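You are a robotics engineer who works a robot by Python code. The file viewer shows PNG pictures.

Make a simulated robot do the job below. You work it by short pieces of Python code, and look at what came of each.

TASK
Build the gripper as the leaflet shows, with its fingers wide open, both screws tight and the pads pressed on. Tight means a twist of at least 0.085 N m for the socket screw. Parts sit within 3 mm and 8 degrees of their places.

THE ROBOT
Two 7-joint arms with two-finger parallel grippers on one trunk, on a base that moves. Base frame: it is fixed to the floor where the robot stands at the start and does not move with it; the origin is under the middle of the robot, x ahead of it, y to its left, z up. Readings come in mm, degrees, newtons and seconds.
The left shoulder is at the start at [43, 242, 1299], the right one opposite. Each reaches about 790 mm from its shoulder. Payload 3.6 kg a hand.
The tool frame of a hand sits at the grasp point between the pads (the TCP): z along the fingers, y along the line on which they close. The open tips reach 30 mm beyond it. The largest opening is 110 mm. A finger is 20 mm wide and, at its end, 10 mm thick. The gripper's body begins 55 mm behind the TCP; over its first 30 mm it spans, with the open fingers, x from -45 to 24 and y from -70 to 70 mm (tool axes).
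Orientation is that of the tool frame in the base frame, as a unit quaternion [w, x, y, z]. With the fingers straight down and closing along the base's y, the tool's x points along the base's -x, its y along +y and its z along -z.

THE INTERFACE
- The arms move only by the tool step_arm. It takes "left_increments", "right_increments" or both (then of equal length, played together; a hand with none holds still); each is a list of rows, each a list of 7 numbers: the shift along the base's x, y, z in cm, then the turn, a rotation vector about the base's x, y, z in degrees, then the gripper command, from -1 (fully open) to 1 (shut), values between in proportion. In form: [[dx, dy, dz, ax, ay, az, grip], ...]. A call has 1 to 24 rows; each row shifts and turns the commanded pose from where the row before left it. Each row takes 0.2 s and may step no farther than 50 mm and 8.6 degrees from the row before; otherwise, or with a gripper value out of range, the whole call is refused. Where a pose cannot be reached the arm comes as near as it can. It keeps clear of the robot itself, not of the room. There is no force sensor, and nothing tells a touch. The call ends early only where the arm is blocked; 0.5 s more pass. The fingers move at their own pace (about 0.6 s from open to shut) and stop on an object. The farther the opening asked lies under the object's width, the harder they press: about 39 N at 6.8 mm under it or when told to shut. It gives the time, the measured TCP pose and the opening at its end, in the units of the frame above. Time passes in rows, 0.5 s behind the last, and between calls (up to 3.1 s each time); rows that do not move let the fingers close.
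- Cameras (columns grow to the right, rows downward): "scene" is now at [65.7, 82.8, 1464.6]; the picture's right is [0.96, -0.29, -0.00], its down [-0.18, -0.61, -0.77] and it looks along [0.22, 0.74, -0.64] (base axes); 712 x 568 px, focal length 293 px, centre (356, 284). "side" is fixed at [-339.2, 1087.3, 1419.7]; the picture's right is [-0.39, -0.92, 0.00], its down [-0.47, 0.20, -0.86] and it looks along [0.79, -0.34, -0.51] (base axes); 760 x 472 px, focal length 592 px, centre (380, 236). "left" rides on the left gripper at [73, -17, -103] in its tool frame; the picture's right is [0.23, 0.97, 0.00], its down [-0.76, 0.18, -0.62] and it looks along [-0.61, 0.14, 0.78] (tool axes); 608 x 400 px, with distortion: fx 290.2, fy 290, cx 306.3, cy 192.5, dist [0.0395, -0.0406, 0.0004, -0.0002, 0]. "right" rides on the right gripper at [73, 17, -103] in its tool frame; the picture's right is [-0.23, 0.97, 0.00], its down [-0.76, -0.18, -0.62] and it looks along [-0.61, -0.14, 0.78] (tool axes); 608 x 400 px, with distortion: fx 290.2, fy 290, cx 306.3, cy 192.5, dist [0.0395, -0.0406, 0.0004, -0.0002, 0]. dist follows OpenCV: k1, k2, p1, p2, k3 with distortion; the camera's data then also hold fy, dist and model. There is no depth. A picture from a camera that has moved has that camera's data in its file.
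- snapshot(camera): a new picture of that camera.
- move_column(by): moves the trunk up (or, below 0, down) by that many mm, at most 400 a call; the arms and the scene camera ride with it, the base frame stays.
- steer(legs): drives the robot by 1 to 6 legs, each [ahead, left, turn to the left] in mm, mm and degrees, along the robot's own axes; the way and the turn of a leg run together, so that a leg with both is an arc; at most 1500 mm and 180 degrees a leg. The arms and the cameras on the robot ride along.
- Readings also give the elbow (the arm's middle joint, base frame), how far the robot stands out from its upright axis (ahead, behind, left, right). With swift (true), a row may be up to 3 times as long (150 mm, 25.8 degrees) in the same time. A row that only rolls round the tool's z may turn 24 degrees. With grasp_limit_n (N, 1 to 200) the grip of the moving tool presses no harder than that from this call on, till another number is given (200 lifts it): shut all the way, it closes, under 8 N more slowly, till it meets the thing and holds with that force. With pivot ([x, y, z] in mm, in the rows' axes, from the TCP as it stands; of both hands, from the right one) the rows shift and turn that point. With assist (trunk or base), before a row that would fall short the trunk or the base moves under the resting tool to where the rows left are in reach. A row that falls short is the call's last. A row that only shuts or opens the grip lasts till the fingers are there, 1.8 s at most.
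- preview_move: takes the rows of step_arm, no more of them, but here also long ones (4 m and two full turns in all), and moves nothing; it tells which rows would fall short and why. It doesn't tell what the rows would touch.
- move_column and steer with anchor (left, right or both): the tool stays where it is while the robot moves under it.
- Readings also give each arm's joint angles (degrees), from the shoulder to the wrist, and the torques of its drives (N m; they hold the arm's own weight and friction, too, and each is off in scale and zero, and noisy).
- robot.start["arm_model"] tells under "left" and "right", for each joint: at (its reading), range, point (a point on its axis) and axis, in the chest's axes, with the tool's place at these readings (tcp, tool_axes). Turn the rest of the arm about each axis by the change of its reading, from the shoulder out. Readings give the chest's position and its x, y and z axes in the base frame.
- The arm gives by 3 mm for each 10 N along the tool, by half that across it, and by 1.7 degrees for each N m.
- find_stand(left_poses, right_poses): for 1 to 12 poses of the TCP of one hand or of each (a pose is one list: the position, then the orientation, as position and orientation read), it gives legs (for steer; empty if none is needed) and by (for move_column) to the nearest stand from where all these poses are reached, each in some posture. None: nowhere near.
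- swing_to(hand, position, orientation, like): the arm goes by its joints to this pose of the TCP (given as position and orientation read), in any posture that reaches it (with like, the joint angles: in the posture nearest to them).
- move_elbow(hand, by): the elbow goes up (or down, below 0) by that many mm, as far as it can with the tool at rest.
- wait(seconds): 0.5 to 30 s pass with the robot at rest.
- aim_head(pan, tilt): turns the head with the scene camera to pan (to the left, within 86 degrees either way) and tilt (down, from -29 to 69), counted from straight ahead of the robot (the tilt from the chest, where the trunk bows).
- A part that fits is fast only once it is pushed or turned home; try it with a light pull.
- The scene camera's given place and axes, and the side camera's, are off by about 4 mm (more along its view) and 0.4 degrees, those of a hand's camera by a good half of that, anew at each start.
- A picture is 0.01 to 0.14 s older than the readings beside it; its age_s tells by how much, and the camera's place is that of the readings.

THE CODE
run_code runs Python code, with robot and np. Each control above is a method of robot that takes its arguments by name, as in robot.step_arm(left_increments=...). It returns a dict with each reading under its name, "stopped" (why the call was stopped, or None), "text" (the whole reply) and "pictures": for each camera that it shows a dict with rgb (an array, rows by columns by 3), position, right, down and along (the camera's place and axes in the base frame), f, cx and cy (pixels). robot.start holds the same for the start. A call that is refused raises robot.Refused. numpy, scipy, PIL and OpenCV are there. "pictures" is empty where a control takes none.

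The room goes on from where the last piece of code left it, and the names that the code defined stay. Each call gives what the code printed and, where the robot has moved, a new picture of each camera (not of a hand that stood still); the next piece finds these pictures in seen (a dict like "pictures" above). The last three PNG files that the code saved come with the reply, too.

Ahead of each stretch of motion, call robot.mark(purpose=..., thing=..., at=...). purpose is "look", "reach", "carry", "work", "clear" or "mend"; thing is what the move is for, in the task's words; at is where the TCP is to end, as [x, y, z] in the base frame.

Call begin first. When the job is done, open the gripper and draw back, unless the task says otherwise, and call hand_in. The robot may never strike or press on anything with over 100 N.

Request:
begin()

```text
The code runs in /workdir/runs/start0.
t: 0.0
left_position: [287.1, 398.5, 1225.5]
left_orientation: [0.0, 0.001, 1.0, 0.0]
left_opening: 110.2
left_joint angles: [-11.1, 89.1, 41.0, 129.0, 162.9, -143.4, 98.1]
left_joint torques: [5.83, 10.99, 5.69, -1.87, -0.03, -0.02, 0.03]
left_elbow: [67.4, 553.9, 1306.6]
right_position: [285.3, 14.1, 1171.4]
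right_orientation: [0.001, 0.0, 1.0, 0.0]
right_opening: 109.9
right_joint angles: [107.7, 10.3, -89.4, 118.7, -109.1, 104.2, -104.7]
right_joint torques: [16.79, 1.55, 6.32, -0.98, -0.16, 0.11, -0.13]
right_elbow: [346.6, -268.5, 1373.6]
trunk travel left (down, up): [-413.0, 350.0]
robot x, y, heading: [-3.5, -1.0, 0.1]
stands out: [415.0, 270.0, 620.0, 328.0]
chest position: [23.5, 0.9, 1300.0]
chest axes: [[0.9978, 0.0, -0.0656], [0.0, 1.0, -0.0002], [0.0656, 0.0002, 0.9978]]
head pan, tilt: [73.3, 39.7]
at 0 s; pictures: scene, right, left, side
```

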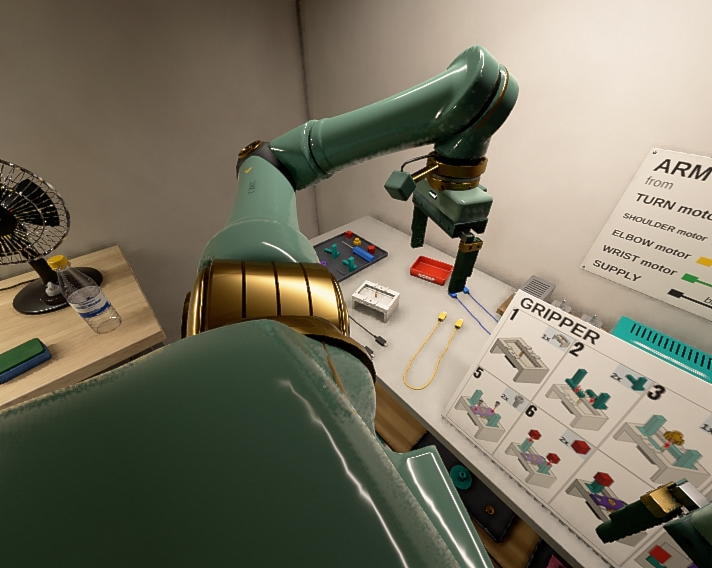

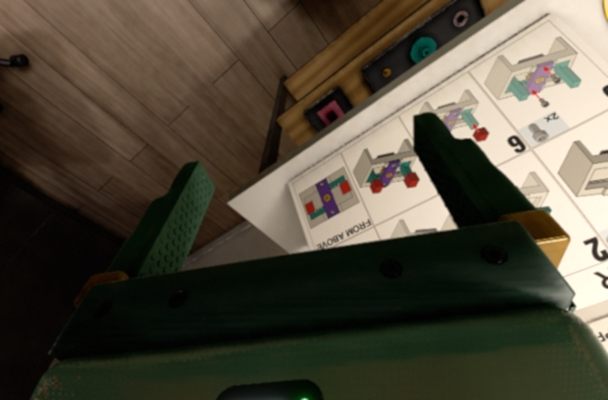

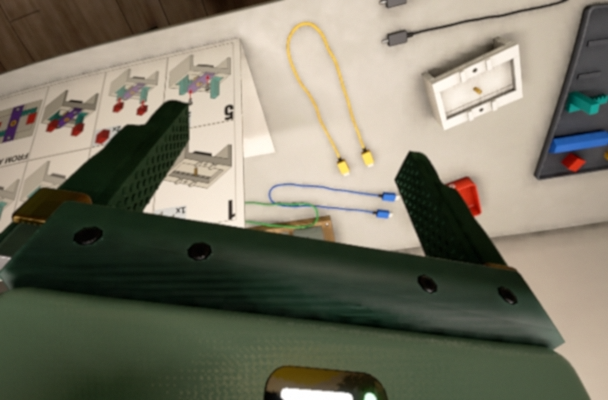

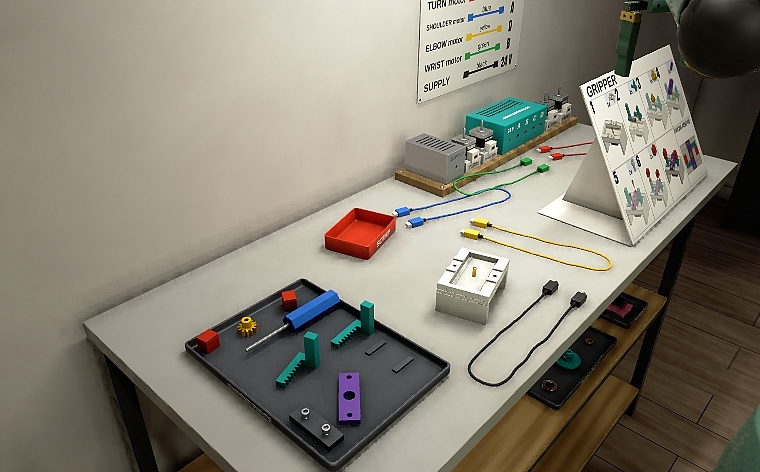

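```python
import cv2, json
from PIL import Image
print(robot.start.keys())
for k,v in robot.start.items():
    if k not in ('pictures','text'): print(k, v)
P=robot.start['pictures']
for k,v in P.items():
    print(k, {a:(b if a!='rgb' else b.shape) for a,b in v.items()})
def crop(p,box,s,name):
    im=Image.fromarray(p['rgb'] if isinstance(p,dict) else p).crop(box)
    im=im.resize((int(im.width*s),int(im.height*s)),Image.LANCZOS); im.save(name)
crop(P['scene'],(430,280,712,568),4,'a.png')
crop(P['side'],(170,230,530,472),4,'b.png')
crop(P['right'],(270,0,608,270),4,'c.png')
print([m for m in dir(robot) if not m.startswith('_')])
```

```text
dict_keys(['stopped', 'text', 't', 'left_position', 'left_orientation', 'left_opening', 'left_joint angles', 'left_joint torques', 'left_elbow', 'right_position', 'right_orientation', 'right_opening', 'right_joint angles', 'right_joint torques', 'right_elbow', 'trunk travel left (down, up)', 'robot x, y, heading', 'stands out', 'chest position', 'chest axes', 'head pan, tilt', 'pictures', 'arm_model'])
stopped None
t 0.0
left_position [287.1, 398.5, 1225.5]
left_orientation [0.0, 0.001, 1.0, 0.0]
left_opening 110.2
left_joint angles [-11.1, 89.1, 41.0, 129.0, 162.9, -143.4, 98.1]
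left_joint torques [5.83, 10.99, 5.69, -1.87, -0.03, -0.02, 0.03]
left_elbow [67.4, 553.9, 1306.6]
right_position [285.3, 14.1, 1171.4]
right_orientation [0.001, 0.0, 1.0, 0.0]
right_opening 109.9
right_joint angles [107.7, 10.3, -89.4, 118.7, -109.1, 104.2, -104.7]
right_joint torques [16.79, 1.55, 6.32, -0.98, -0.16, 0.11, -0.13]
right_elbow [346.6, -268.5, 1373.6]
trunk travel left (down, up) [-413.0, 350.0]
robot x, y, heading [-3.5, -1.0, 0.1]
stands out [415.0, 270.0, 620.0, 328.0]
chest position [23.5, 0.9, 1300.0]
chest axes [[0.9978, 0.0, -0.0656], [0.0, 1.0, -0.0002], [0.0656, 0.0002, 0.9978]]
head pan, tilt [73.3, 39.7]
arm_model {'left': {'at': [-11.12, 89.06, 41.0, 129.02, 162.93, -143.39, 98.07], 'range': [[-66.0, 170.0], [-23.0, 147.0], [-147.0, 147.0], [2.0, 144.0], [-164.0, 164.0], [-164.0, 164.0], [-172.0, 172.0]], 'point': [[19.5, 173.4, 0.3], [19.5, 241.4, 0.3], [19.2, 335.0, -1.2], [43.8, 553.7, 9.9], [121.9, 519.3, 55.2], [254.2, 397.7, 133.0], [257.9, 397.7, 78.2]], 'axis': [[0.0, -1.0, -0.0002], [0.9813, 0.0001, -0.1926], [0.0032, -0.9999, 0.0159], [0.4984, -0.0122, -0.8668], [-0.6756, 0.6212, -0.3972], [-0.8886, 0.1216, 0.4423], [-0.0663, -0.0003, 0.9978]], 'slides': [False, False, False, False, False, False, False], 'tcp': [266.8, 397.7, -56.6], 'tool_axes': [[-0.9978, 0.0002, -0.0663], [0.0002, 1.0, 0.0003], [0.0663, 0.0003, -0.9978]]}, 'right': {'at': [107.71, 10.34, -89.35, 118.69, -109.13, 104.18, -104.71], 'range': [[-66.0, 170.0], [-23.0, 147.0], [-147.0, 147.0], [2.0, 144.0], [-164.0, 164.0], [-164.0, 164.0], [-172.0, 172.0]], 'point': [[19.5, -173.9, 0.2], [19.5, -242.0, 0.2], [107.3, -258.8, 28.2], [316.8, -269.3, 95.5], [315.2, -172.6, 96.2], [255.8, 13.2, 79.3], [259.5, 13.2, 24.4]], 'axis': [[0.0, -1.0, -0.0002], [0.3045, 0.0002, -0.9525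], [0.9371, -0.1795, 0.2995], [-0.3064, -0.0114, 0.9518], [-0.303, 0.9491, -0.0862], [-0.8028, 0.2204, -0.554], [0.0656, 0.0003, -0.9978]], 'slides': [False, False, False, False, False, False, False], 'tcp': [268.3, 13.3, -110.3], 'tool_axes': [[-0.9978, 0.0004, -0.0656], [0.0003, 1.0, 0.0003], [0.0656, 0.0003, -0.9978]]}}
scene {'position': array([  65.7,   82.8, 1464.6]), 'right': array([ 9.577e-01, -2.878e-01, -3.000e-04]), 'down': array([-0.1842, -0.6122, -0.7689]), 'along': array([ 0.2211,  0.7365, -0.6393]), 'f': 292.8, 'cx': 356.0, 'cy': 284.0, 'age_s': 0.025, 'rgb': (568, 712, 3)}
right {'position': array([ 212.4,   31.2, 1275. ]), 'right': array([ 2.281e-01,  9.737e-01, -4.000e-04]), 'down': array([ 0.7613, -0.1781,  0.6234]), 'along': array([ 0.607 , -0.1425, -0.7819]), 'f': 290.2, 'cx': 306.3, 'cy': 192.5, 'fy': 290.0, 'dist': array([ 0.0395, -0.0406,  0.0004, -0.0002,  0.    ]), 'model': 'radial', 'age_s': 0.047, 'rgb': (400, 608, 3)}
left {'position': array([ 214.7,  381.2, 1327.2]), 'right': array([-2.267e-01,  9.740e-01, -8.000e-04]), 'down': array([0.7615, 0.1778, 0.6234]), 'along': array([ 0.6074,  0.1407, -0.7819]), 'f': 290.2, 'cx': 306.3, 'cy': 192.5, 'fy': 290.0, 'dist': array([ 0.0395, -0.0406,  0.0004, -0.0002,  0.    ]), 'model': 'radial', 'age_s': 0.05, 'rgb': (400, 608, 3)}
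side {'position': array([-339.2, 1087.3, 1419.7]), 'right': array([-0.3935, -0.9193,  0.    ]), 'down': array([-0.4705,  0.2014, -0.8591]), 'along': array([ 0.7898, -0.338 , -0.5118]), 'f': 592.2, 'cx': 380.0, 'cy': 236.0, 'age_s': 0.045, 'rgb': (472, 760, 3)}
['Refused', 'start']
at 0 s; pictures: a.png, b.png, c.png
```

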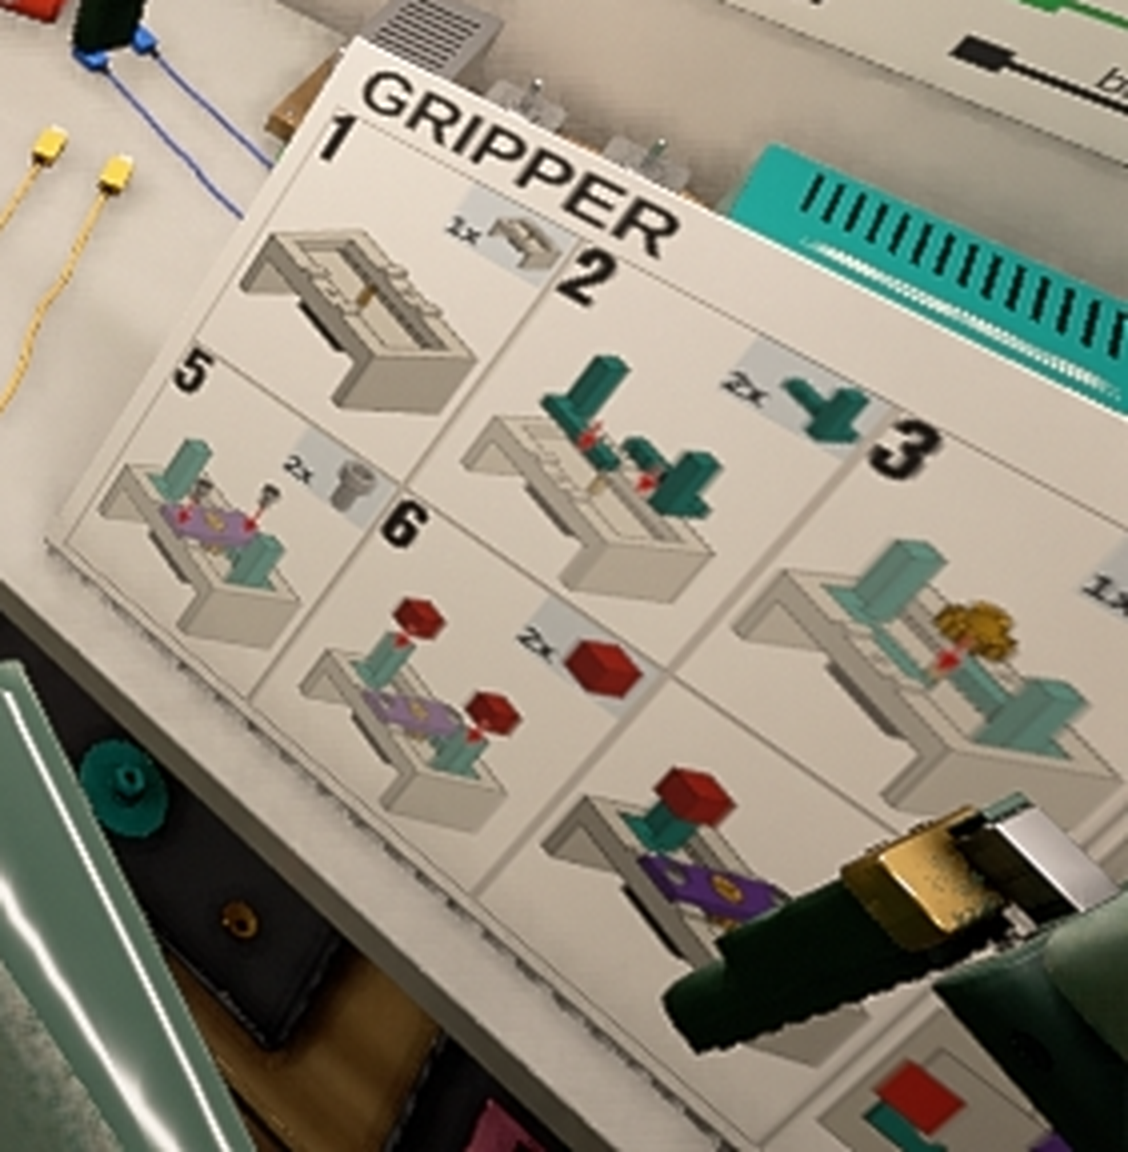

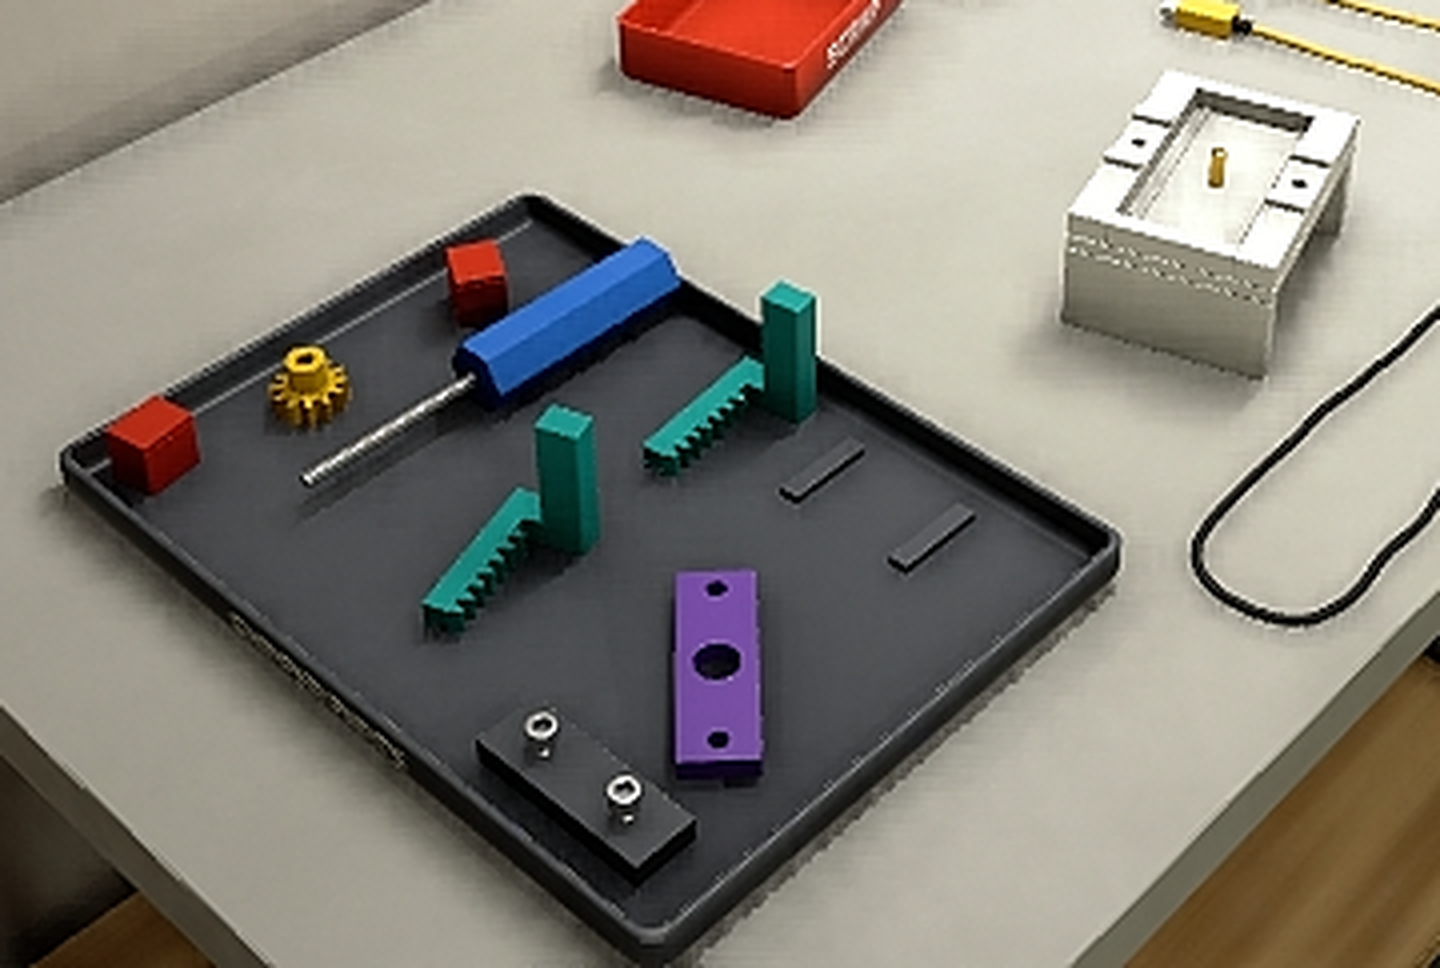

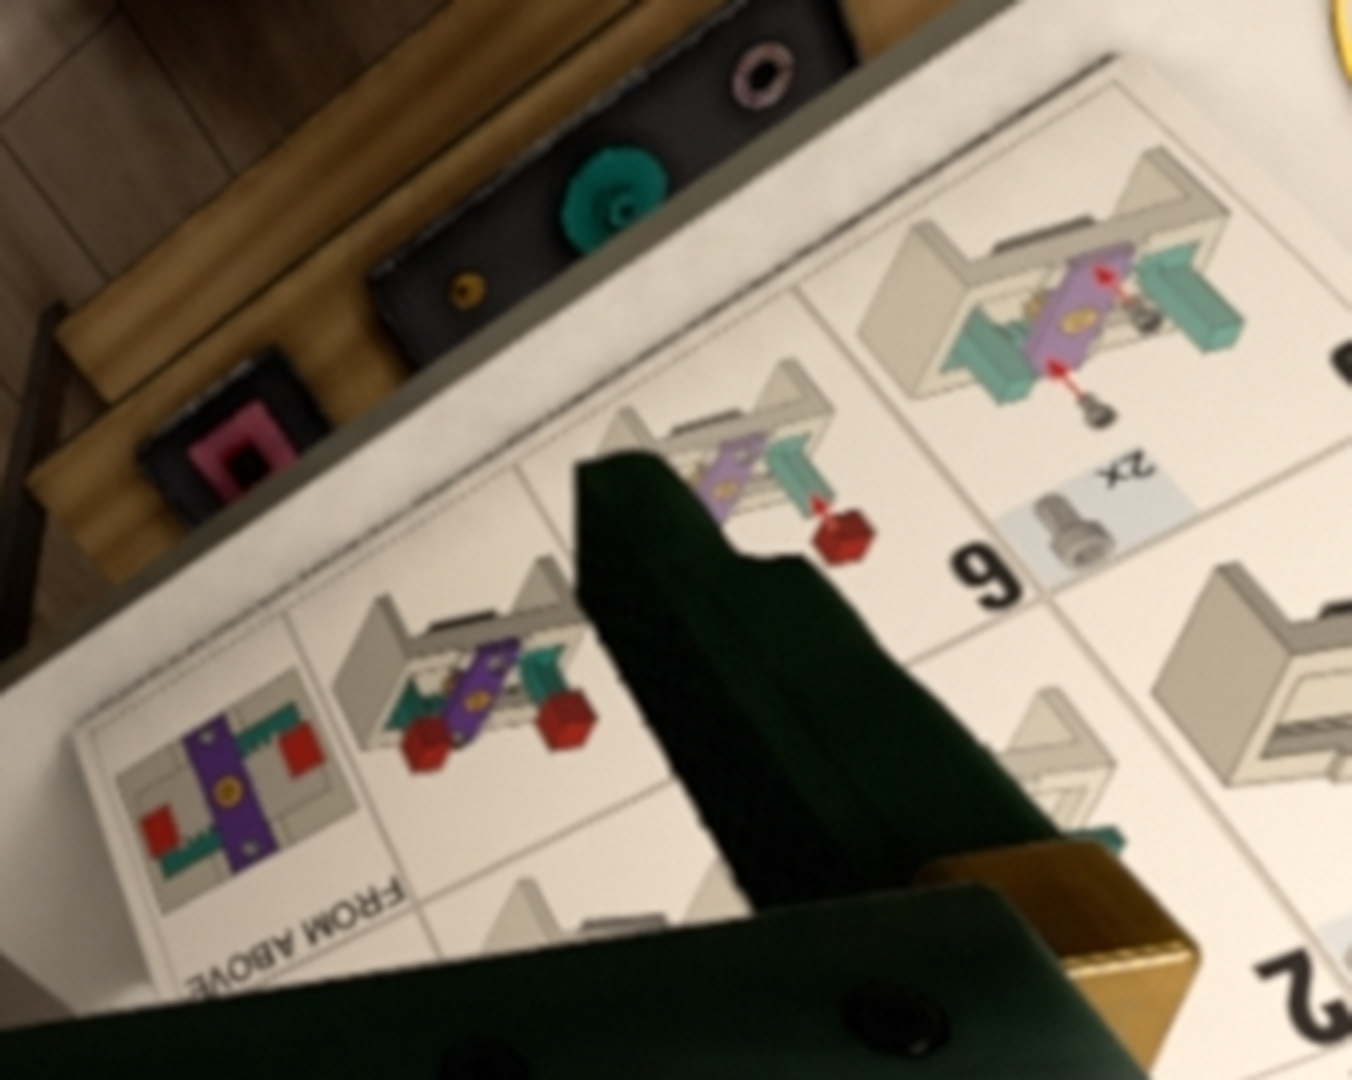

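```python
from scipy.spatial.transform import Rotation as Rot
from scipy.optimize import least_squares
np.set_printoptions(precision=2,suppress=True,linewidth=160)
def Kof(p): return np.array([[p['f'],0,p['cx']],[0,p.get('fy',p['f']),p['cy']],[0,0,1.]])
def Rof(p):
    M=np.array([p['right'],p['down'],p['along']],float); U,_,V=np.linalg.svd(M); return U@V
def ray(p,uv):
    uv=np.array(uv,float).reshape(-1,1,2)
    d=p.get('dist',None)
    n=cv2.undistortPoints(uv,Kof(p),None if d is None else np.array(d,float)).reshape(-1,2)
    v=np.c_[n,np.ones(len(n))]@Rof(p)
    return (v/np.linalg.norm(v,axis=1,keepdims=True)).squeeze()
def proj(p,X):
    X=np.array(X,float).reshape(-1,3)
    c=(X-p['position'])@Rof(p).T
    d=p.get('dist',None)
    uv,_=cv2.projectPoints(c,np.zeros(3),np.zeros(3),Kof(p),np.zeros(5) if d is None else np.array(d,float))
    return uv.reshape(-1,2).squeeze()
def onz(p,uv,z):
    r=np.atleast_2d(ray(p,uv)); t=(z-p['position'][2])/r[:,2]
    return (p['position']+r*t[:,None]).squeeze()
def tri(*obs):
    A=np.zeros((3,3));b=np.zeros(3)
    for p,uv in obs:
        r=ray(p,uv);M=np.eye(3)-np.outer(r,r);A+=M;b+=M@p['position']
    X=np.linalg.solve(A,b)
    return X,[np.round(proj(p,X)-uv,1) for p,uv in obs]
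S0=P['side'];C0=P['scene'];L0=P['left'];R0=P['right']
print('pin',tri((S0,(474.5,268)),(L0,(474,89)),(C0,(377,294))))
print('yellow plug',tri((S0,(481,223)),(L0,(343,166)),(C0,(459,324))))
print('yellow plug',tri((S0,(471,234)),(L0,(367,157)),(C0,(443,316))))
print('leaflet corner',tri((S0,(632,246)),(L0,(241,38)),(C0,(442,415))))
print('leaflet top',tri((S0,(578,83)),(C0,(519,290))))
for z in (860,880,900):
  print(z,[onz(S0,uv,z) for uv in [(84,322),(737,163),(435,470),(190,470)]])
crop(L0,(400,0,608,200),6,'a.png')
crop(C0,(290,200,490,400),6,'b.png')
crop(S0,(560,20,760,260),5,'c.png')
```

```text
pin (array([301.21, 653.12, 910.34]), [array([ 0.9, -0.3]), array([4.8, 1.3]), array([0.8, 1.9])])
yellow plug (array([493.48, 521.65, 864.15]), [array([-0.5, -1.9]), array([ 2.3, -0.6]), array([0.6, 1.7])])
yellow plug (array([465.65, 560.07, 863.91]), [array([-0.4, -2. ]), array([2.7, 0. ]), array([0.4, 2.1])])
leaflet corner (array([321.13, 311.7 , 859.38]), [array([-1.3, -2. ]), array([ 1.7, -0.4]), array([-0.4,  2.1])])
leaflet top (array([ 456.02,  375.97, 1123.98]), [array([0. , 0.1]), array([ 0. , -0.1])])
860 [array([ 468.1 , 1219.82,  860.  ]), array([ 502.73, -177.22,  860.  ]), array([ 33.82, 861.23, 860.  ]), array([ 140.86, 1111.3 ,  860.  ])]
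880 [array([ 439.25, 1215.09,  880.  ]), array([ 472.65, -132.03,  880.  ]), array([ 20.49, 869.31, 880.  ]), array([ 123.71, 1110.44,  880.  ])]
900 [array([ 410.4 , 1210.35,  900.  ]), array([442.56, -86.85, 900.  ]), array([  7.16, 877.39, 900.  ]), array([ 106.55, 1109.58,  900.  ])]
at 0 s; pictures: a.png, b.png, c.png
```

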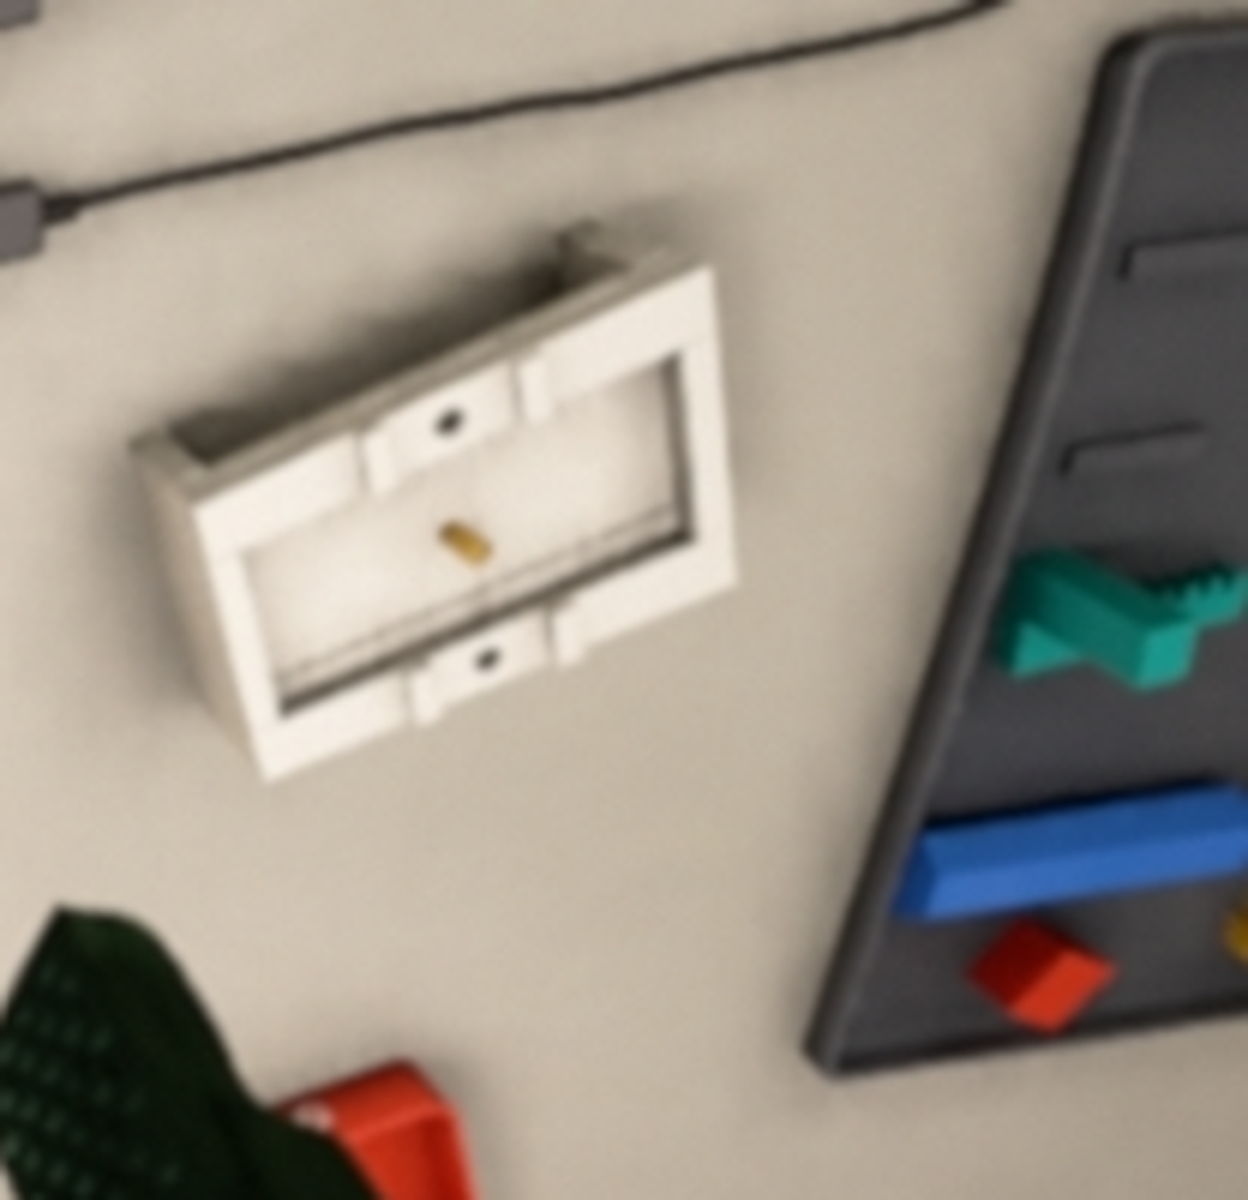

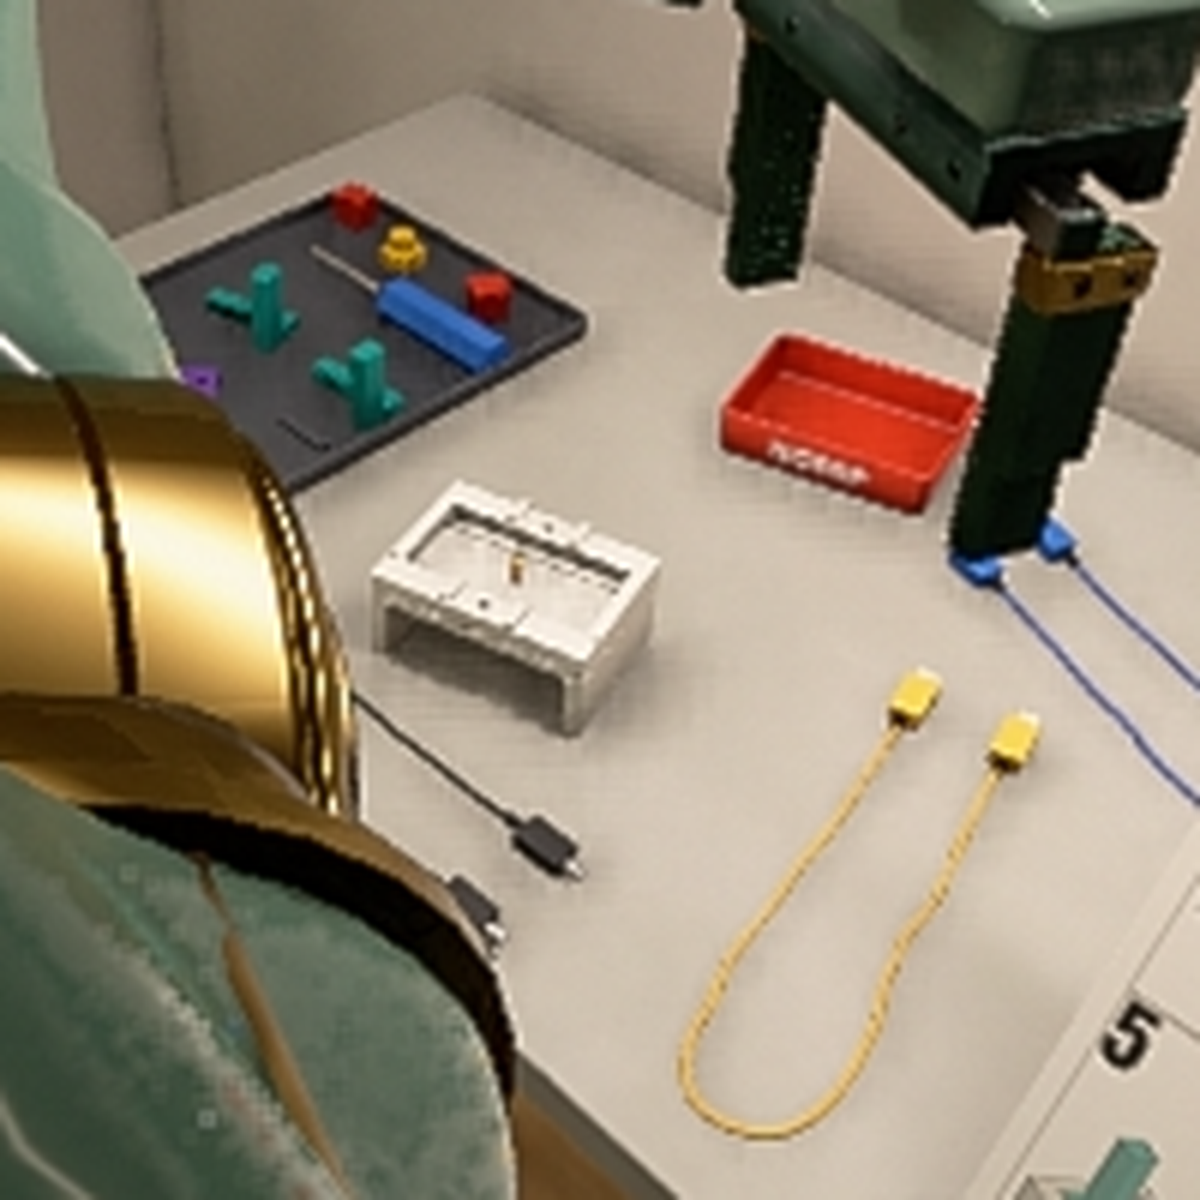

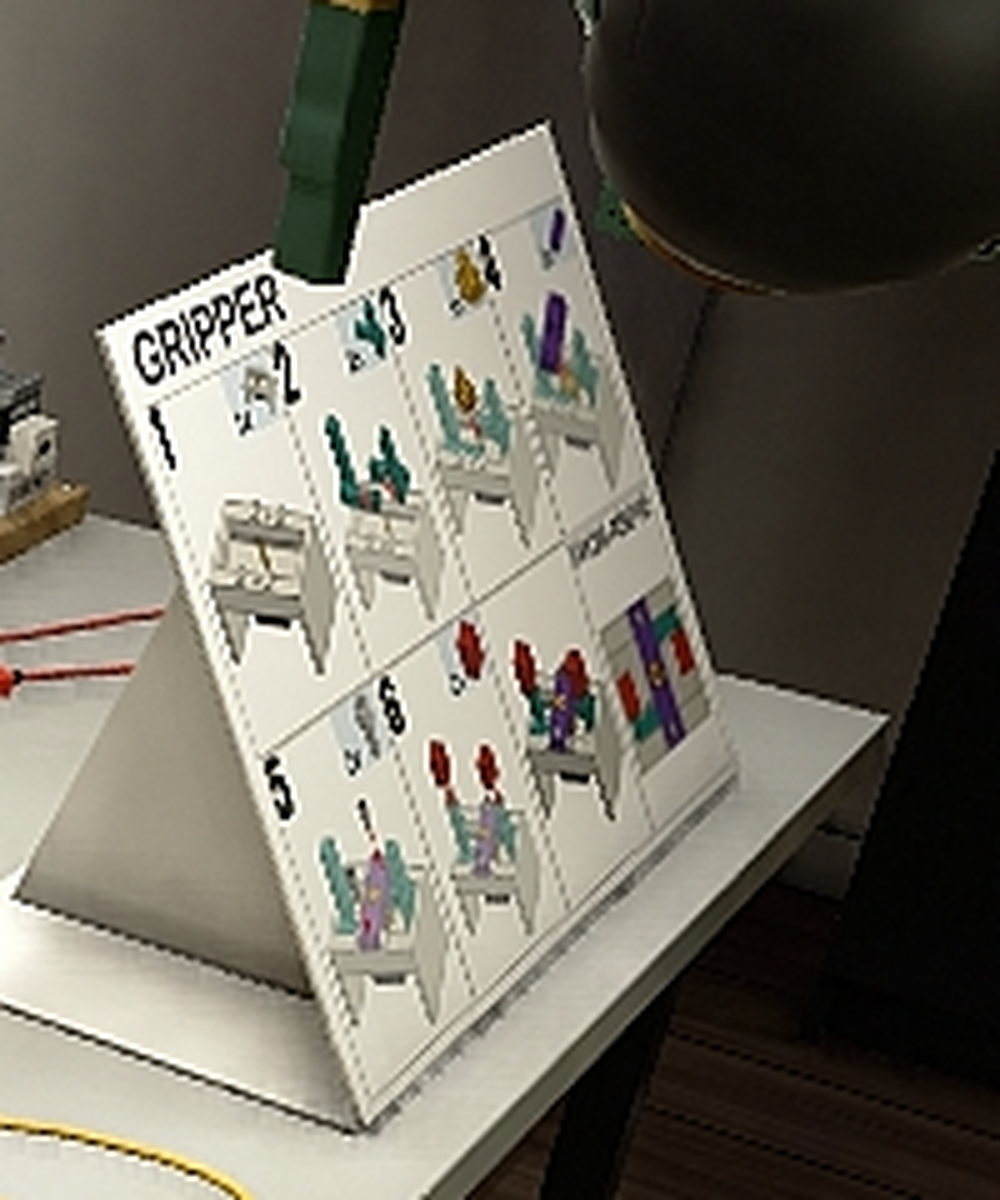

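```python
robot.mark(purpose="look",thing="leaflet",at=[287,398,1225])
r=robot.aim_head(pan=25,tilt=46)
print(r['text'])
C1=r['pictures'].get('scene') or robot.snapshot(camera='scene')['pictures']['scene']
crop(C1,(180,120,560,440),3.5,'a.png')
```

```text
t: 1.6
left_position: [287.1, 398.5, 1225.5]
left_orientation: [0.0, 0.001, 1.0, 0.0]
left_opening: 110.2
left_joint angles: [-11.1, 89.1, 41.0, 129.0, 162.9, -143.4, 98.1]
left_joint torques: [5.69, 10.74, 5.7, -1.9, 0.03, 0.01, 0.07]
left_elbow: [67.4, 553.9, 1306.6]
right_position: [285.3, 14.1, 1171.4]
right_orientation: [0.001, 0.0, 1.0, 0.0]
right_opening: 109.9
right_joint angles: [107.7, 10.3, -89.4, 118.7, -109.1, 104.2, -104.7]
right_joint torques: [16.24, 1.78, 6.61, -1.02, -0.17, 0.12, -0.19]
right_elbow: [346.6, -268.5, 1373.6]
trunk travel left (down, up): [-413.0, 350.0]
robot x, y, heading: [-3.5, -1.0, 0.1]
stands out: [415.0, 270.0, 620.0, 328.0]
chest position: [23.5, 0.9, 1300.0]
chest axes: [[0.9978, 0.0, -0.0657], [0.0, 1.0, -0.0002], [0.0657, 0.0002, 0.9978]]
head pan, tilt: [25.1, 45.9]
at 2 s; pictures: scene, side, a.png
```

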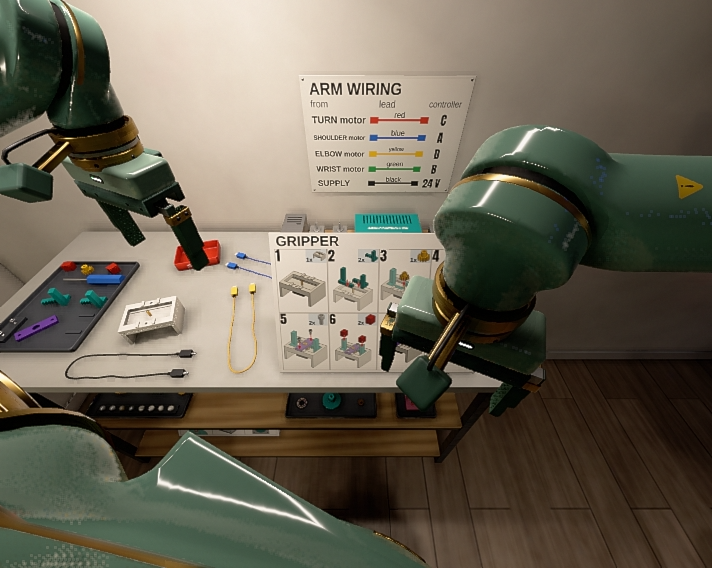

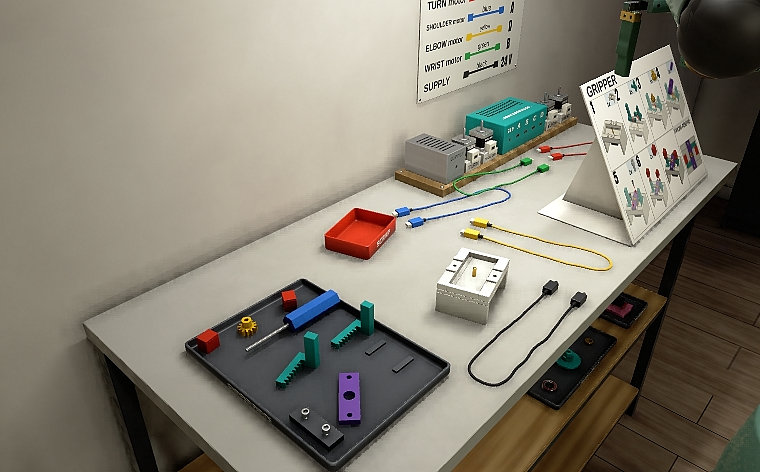

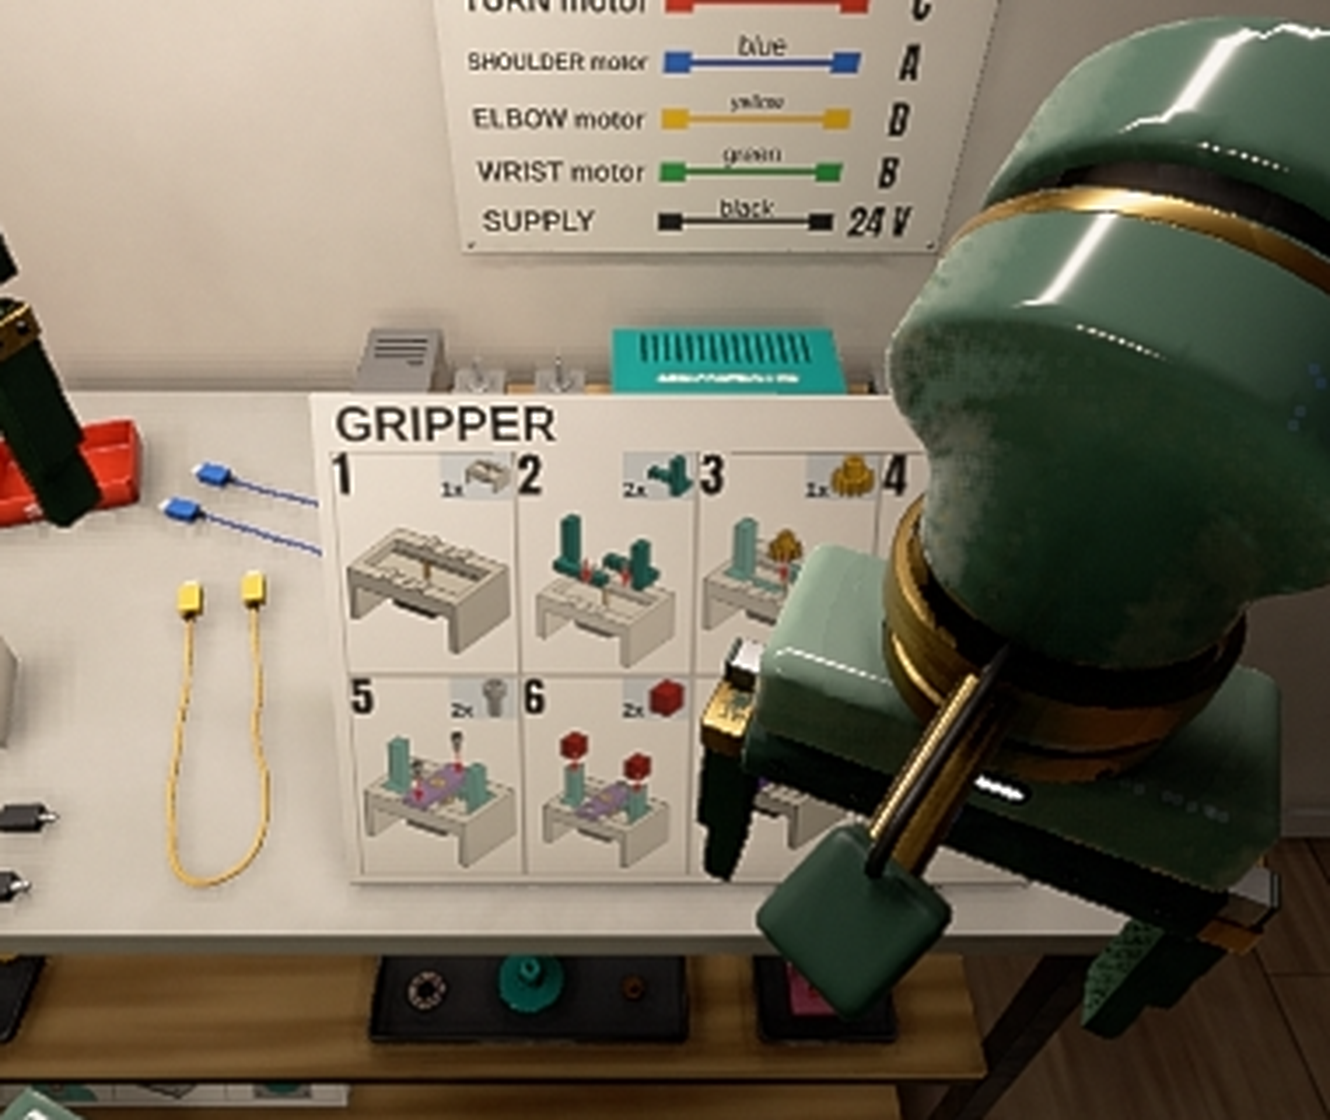

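```python
def avg(cam,n=6):
    ps=[robot.snapshot(camera=cam)['pictures'][cam] for i in range(n)]
    p=dict(ps[-1]); p['rgb']=np.clip(np.mean([q['rgb'].astype(float) for q in ps],0)+.5,0,255).astype(np.uint8)
    return p
def rect(p,O,ex,ey,w,h,s):
    u,v=np.meshgrid(np.arange(int(w*s))/s,np.arange(int(h*s))/s)
    X=np.array(O)+u[...,None]*np.array(ex)+v[...,None]*np.array(ey)
    c=(X-p['position'])@Rof(p).T
    x=c[...,0]/c[...,2];y=c[...,1]/c[...,2]
    d=p.get('dist',None)
    if d is not None:
        r2=x*x+y*y;k=1+d[0]*r2+d[1]*r2*r2
        x,y=x*k+2*d[2]*x*y+d[3]*(r2+2*x*x),y*k+d[2]*(r2+2*y*y)+2*d[3]*x*y
    return cv2.remap(p['rgb'],(x*p['f']+p['cx']).astype('f4'),(y*p.get('fy',p['f'])+p['cy']).astype('f4'),cv2.INTER_CUBIC)
Ra=avg('right');La=avg('left');Sa=avg('side');Ca=avg('scene')
O=np.array([456,376,1124.]);ey=np.array([321,312,859.])-O;H=np.linalg.norm(ey);ey/=H;ex=np.array([.412,-.911,0])
Image.fromarray(rect(Ra,O+ey*140+ex*200,ex,ey,250,170,6)).save('a.png')
Image.fromarray(rect(C0,O,ex,ey,440,310,3.5)).save('b.png')
Image.fromarray(rect(La,O,ex,ey,440,310,3.5)).save('c.png')
```

```text
at 2 s; pictures: a.png, b.png, c.png
```

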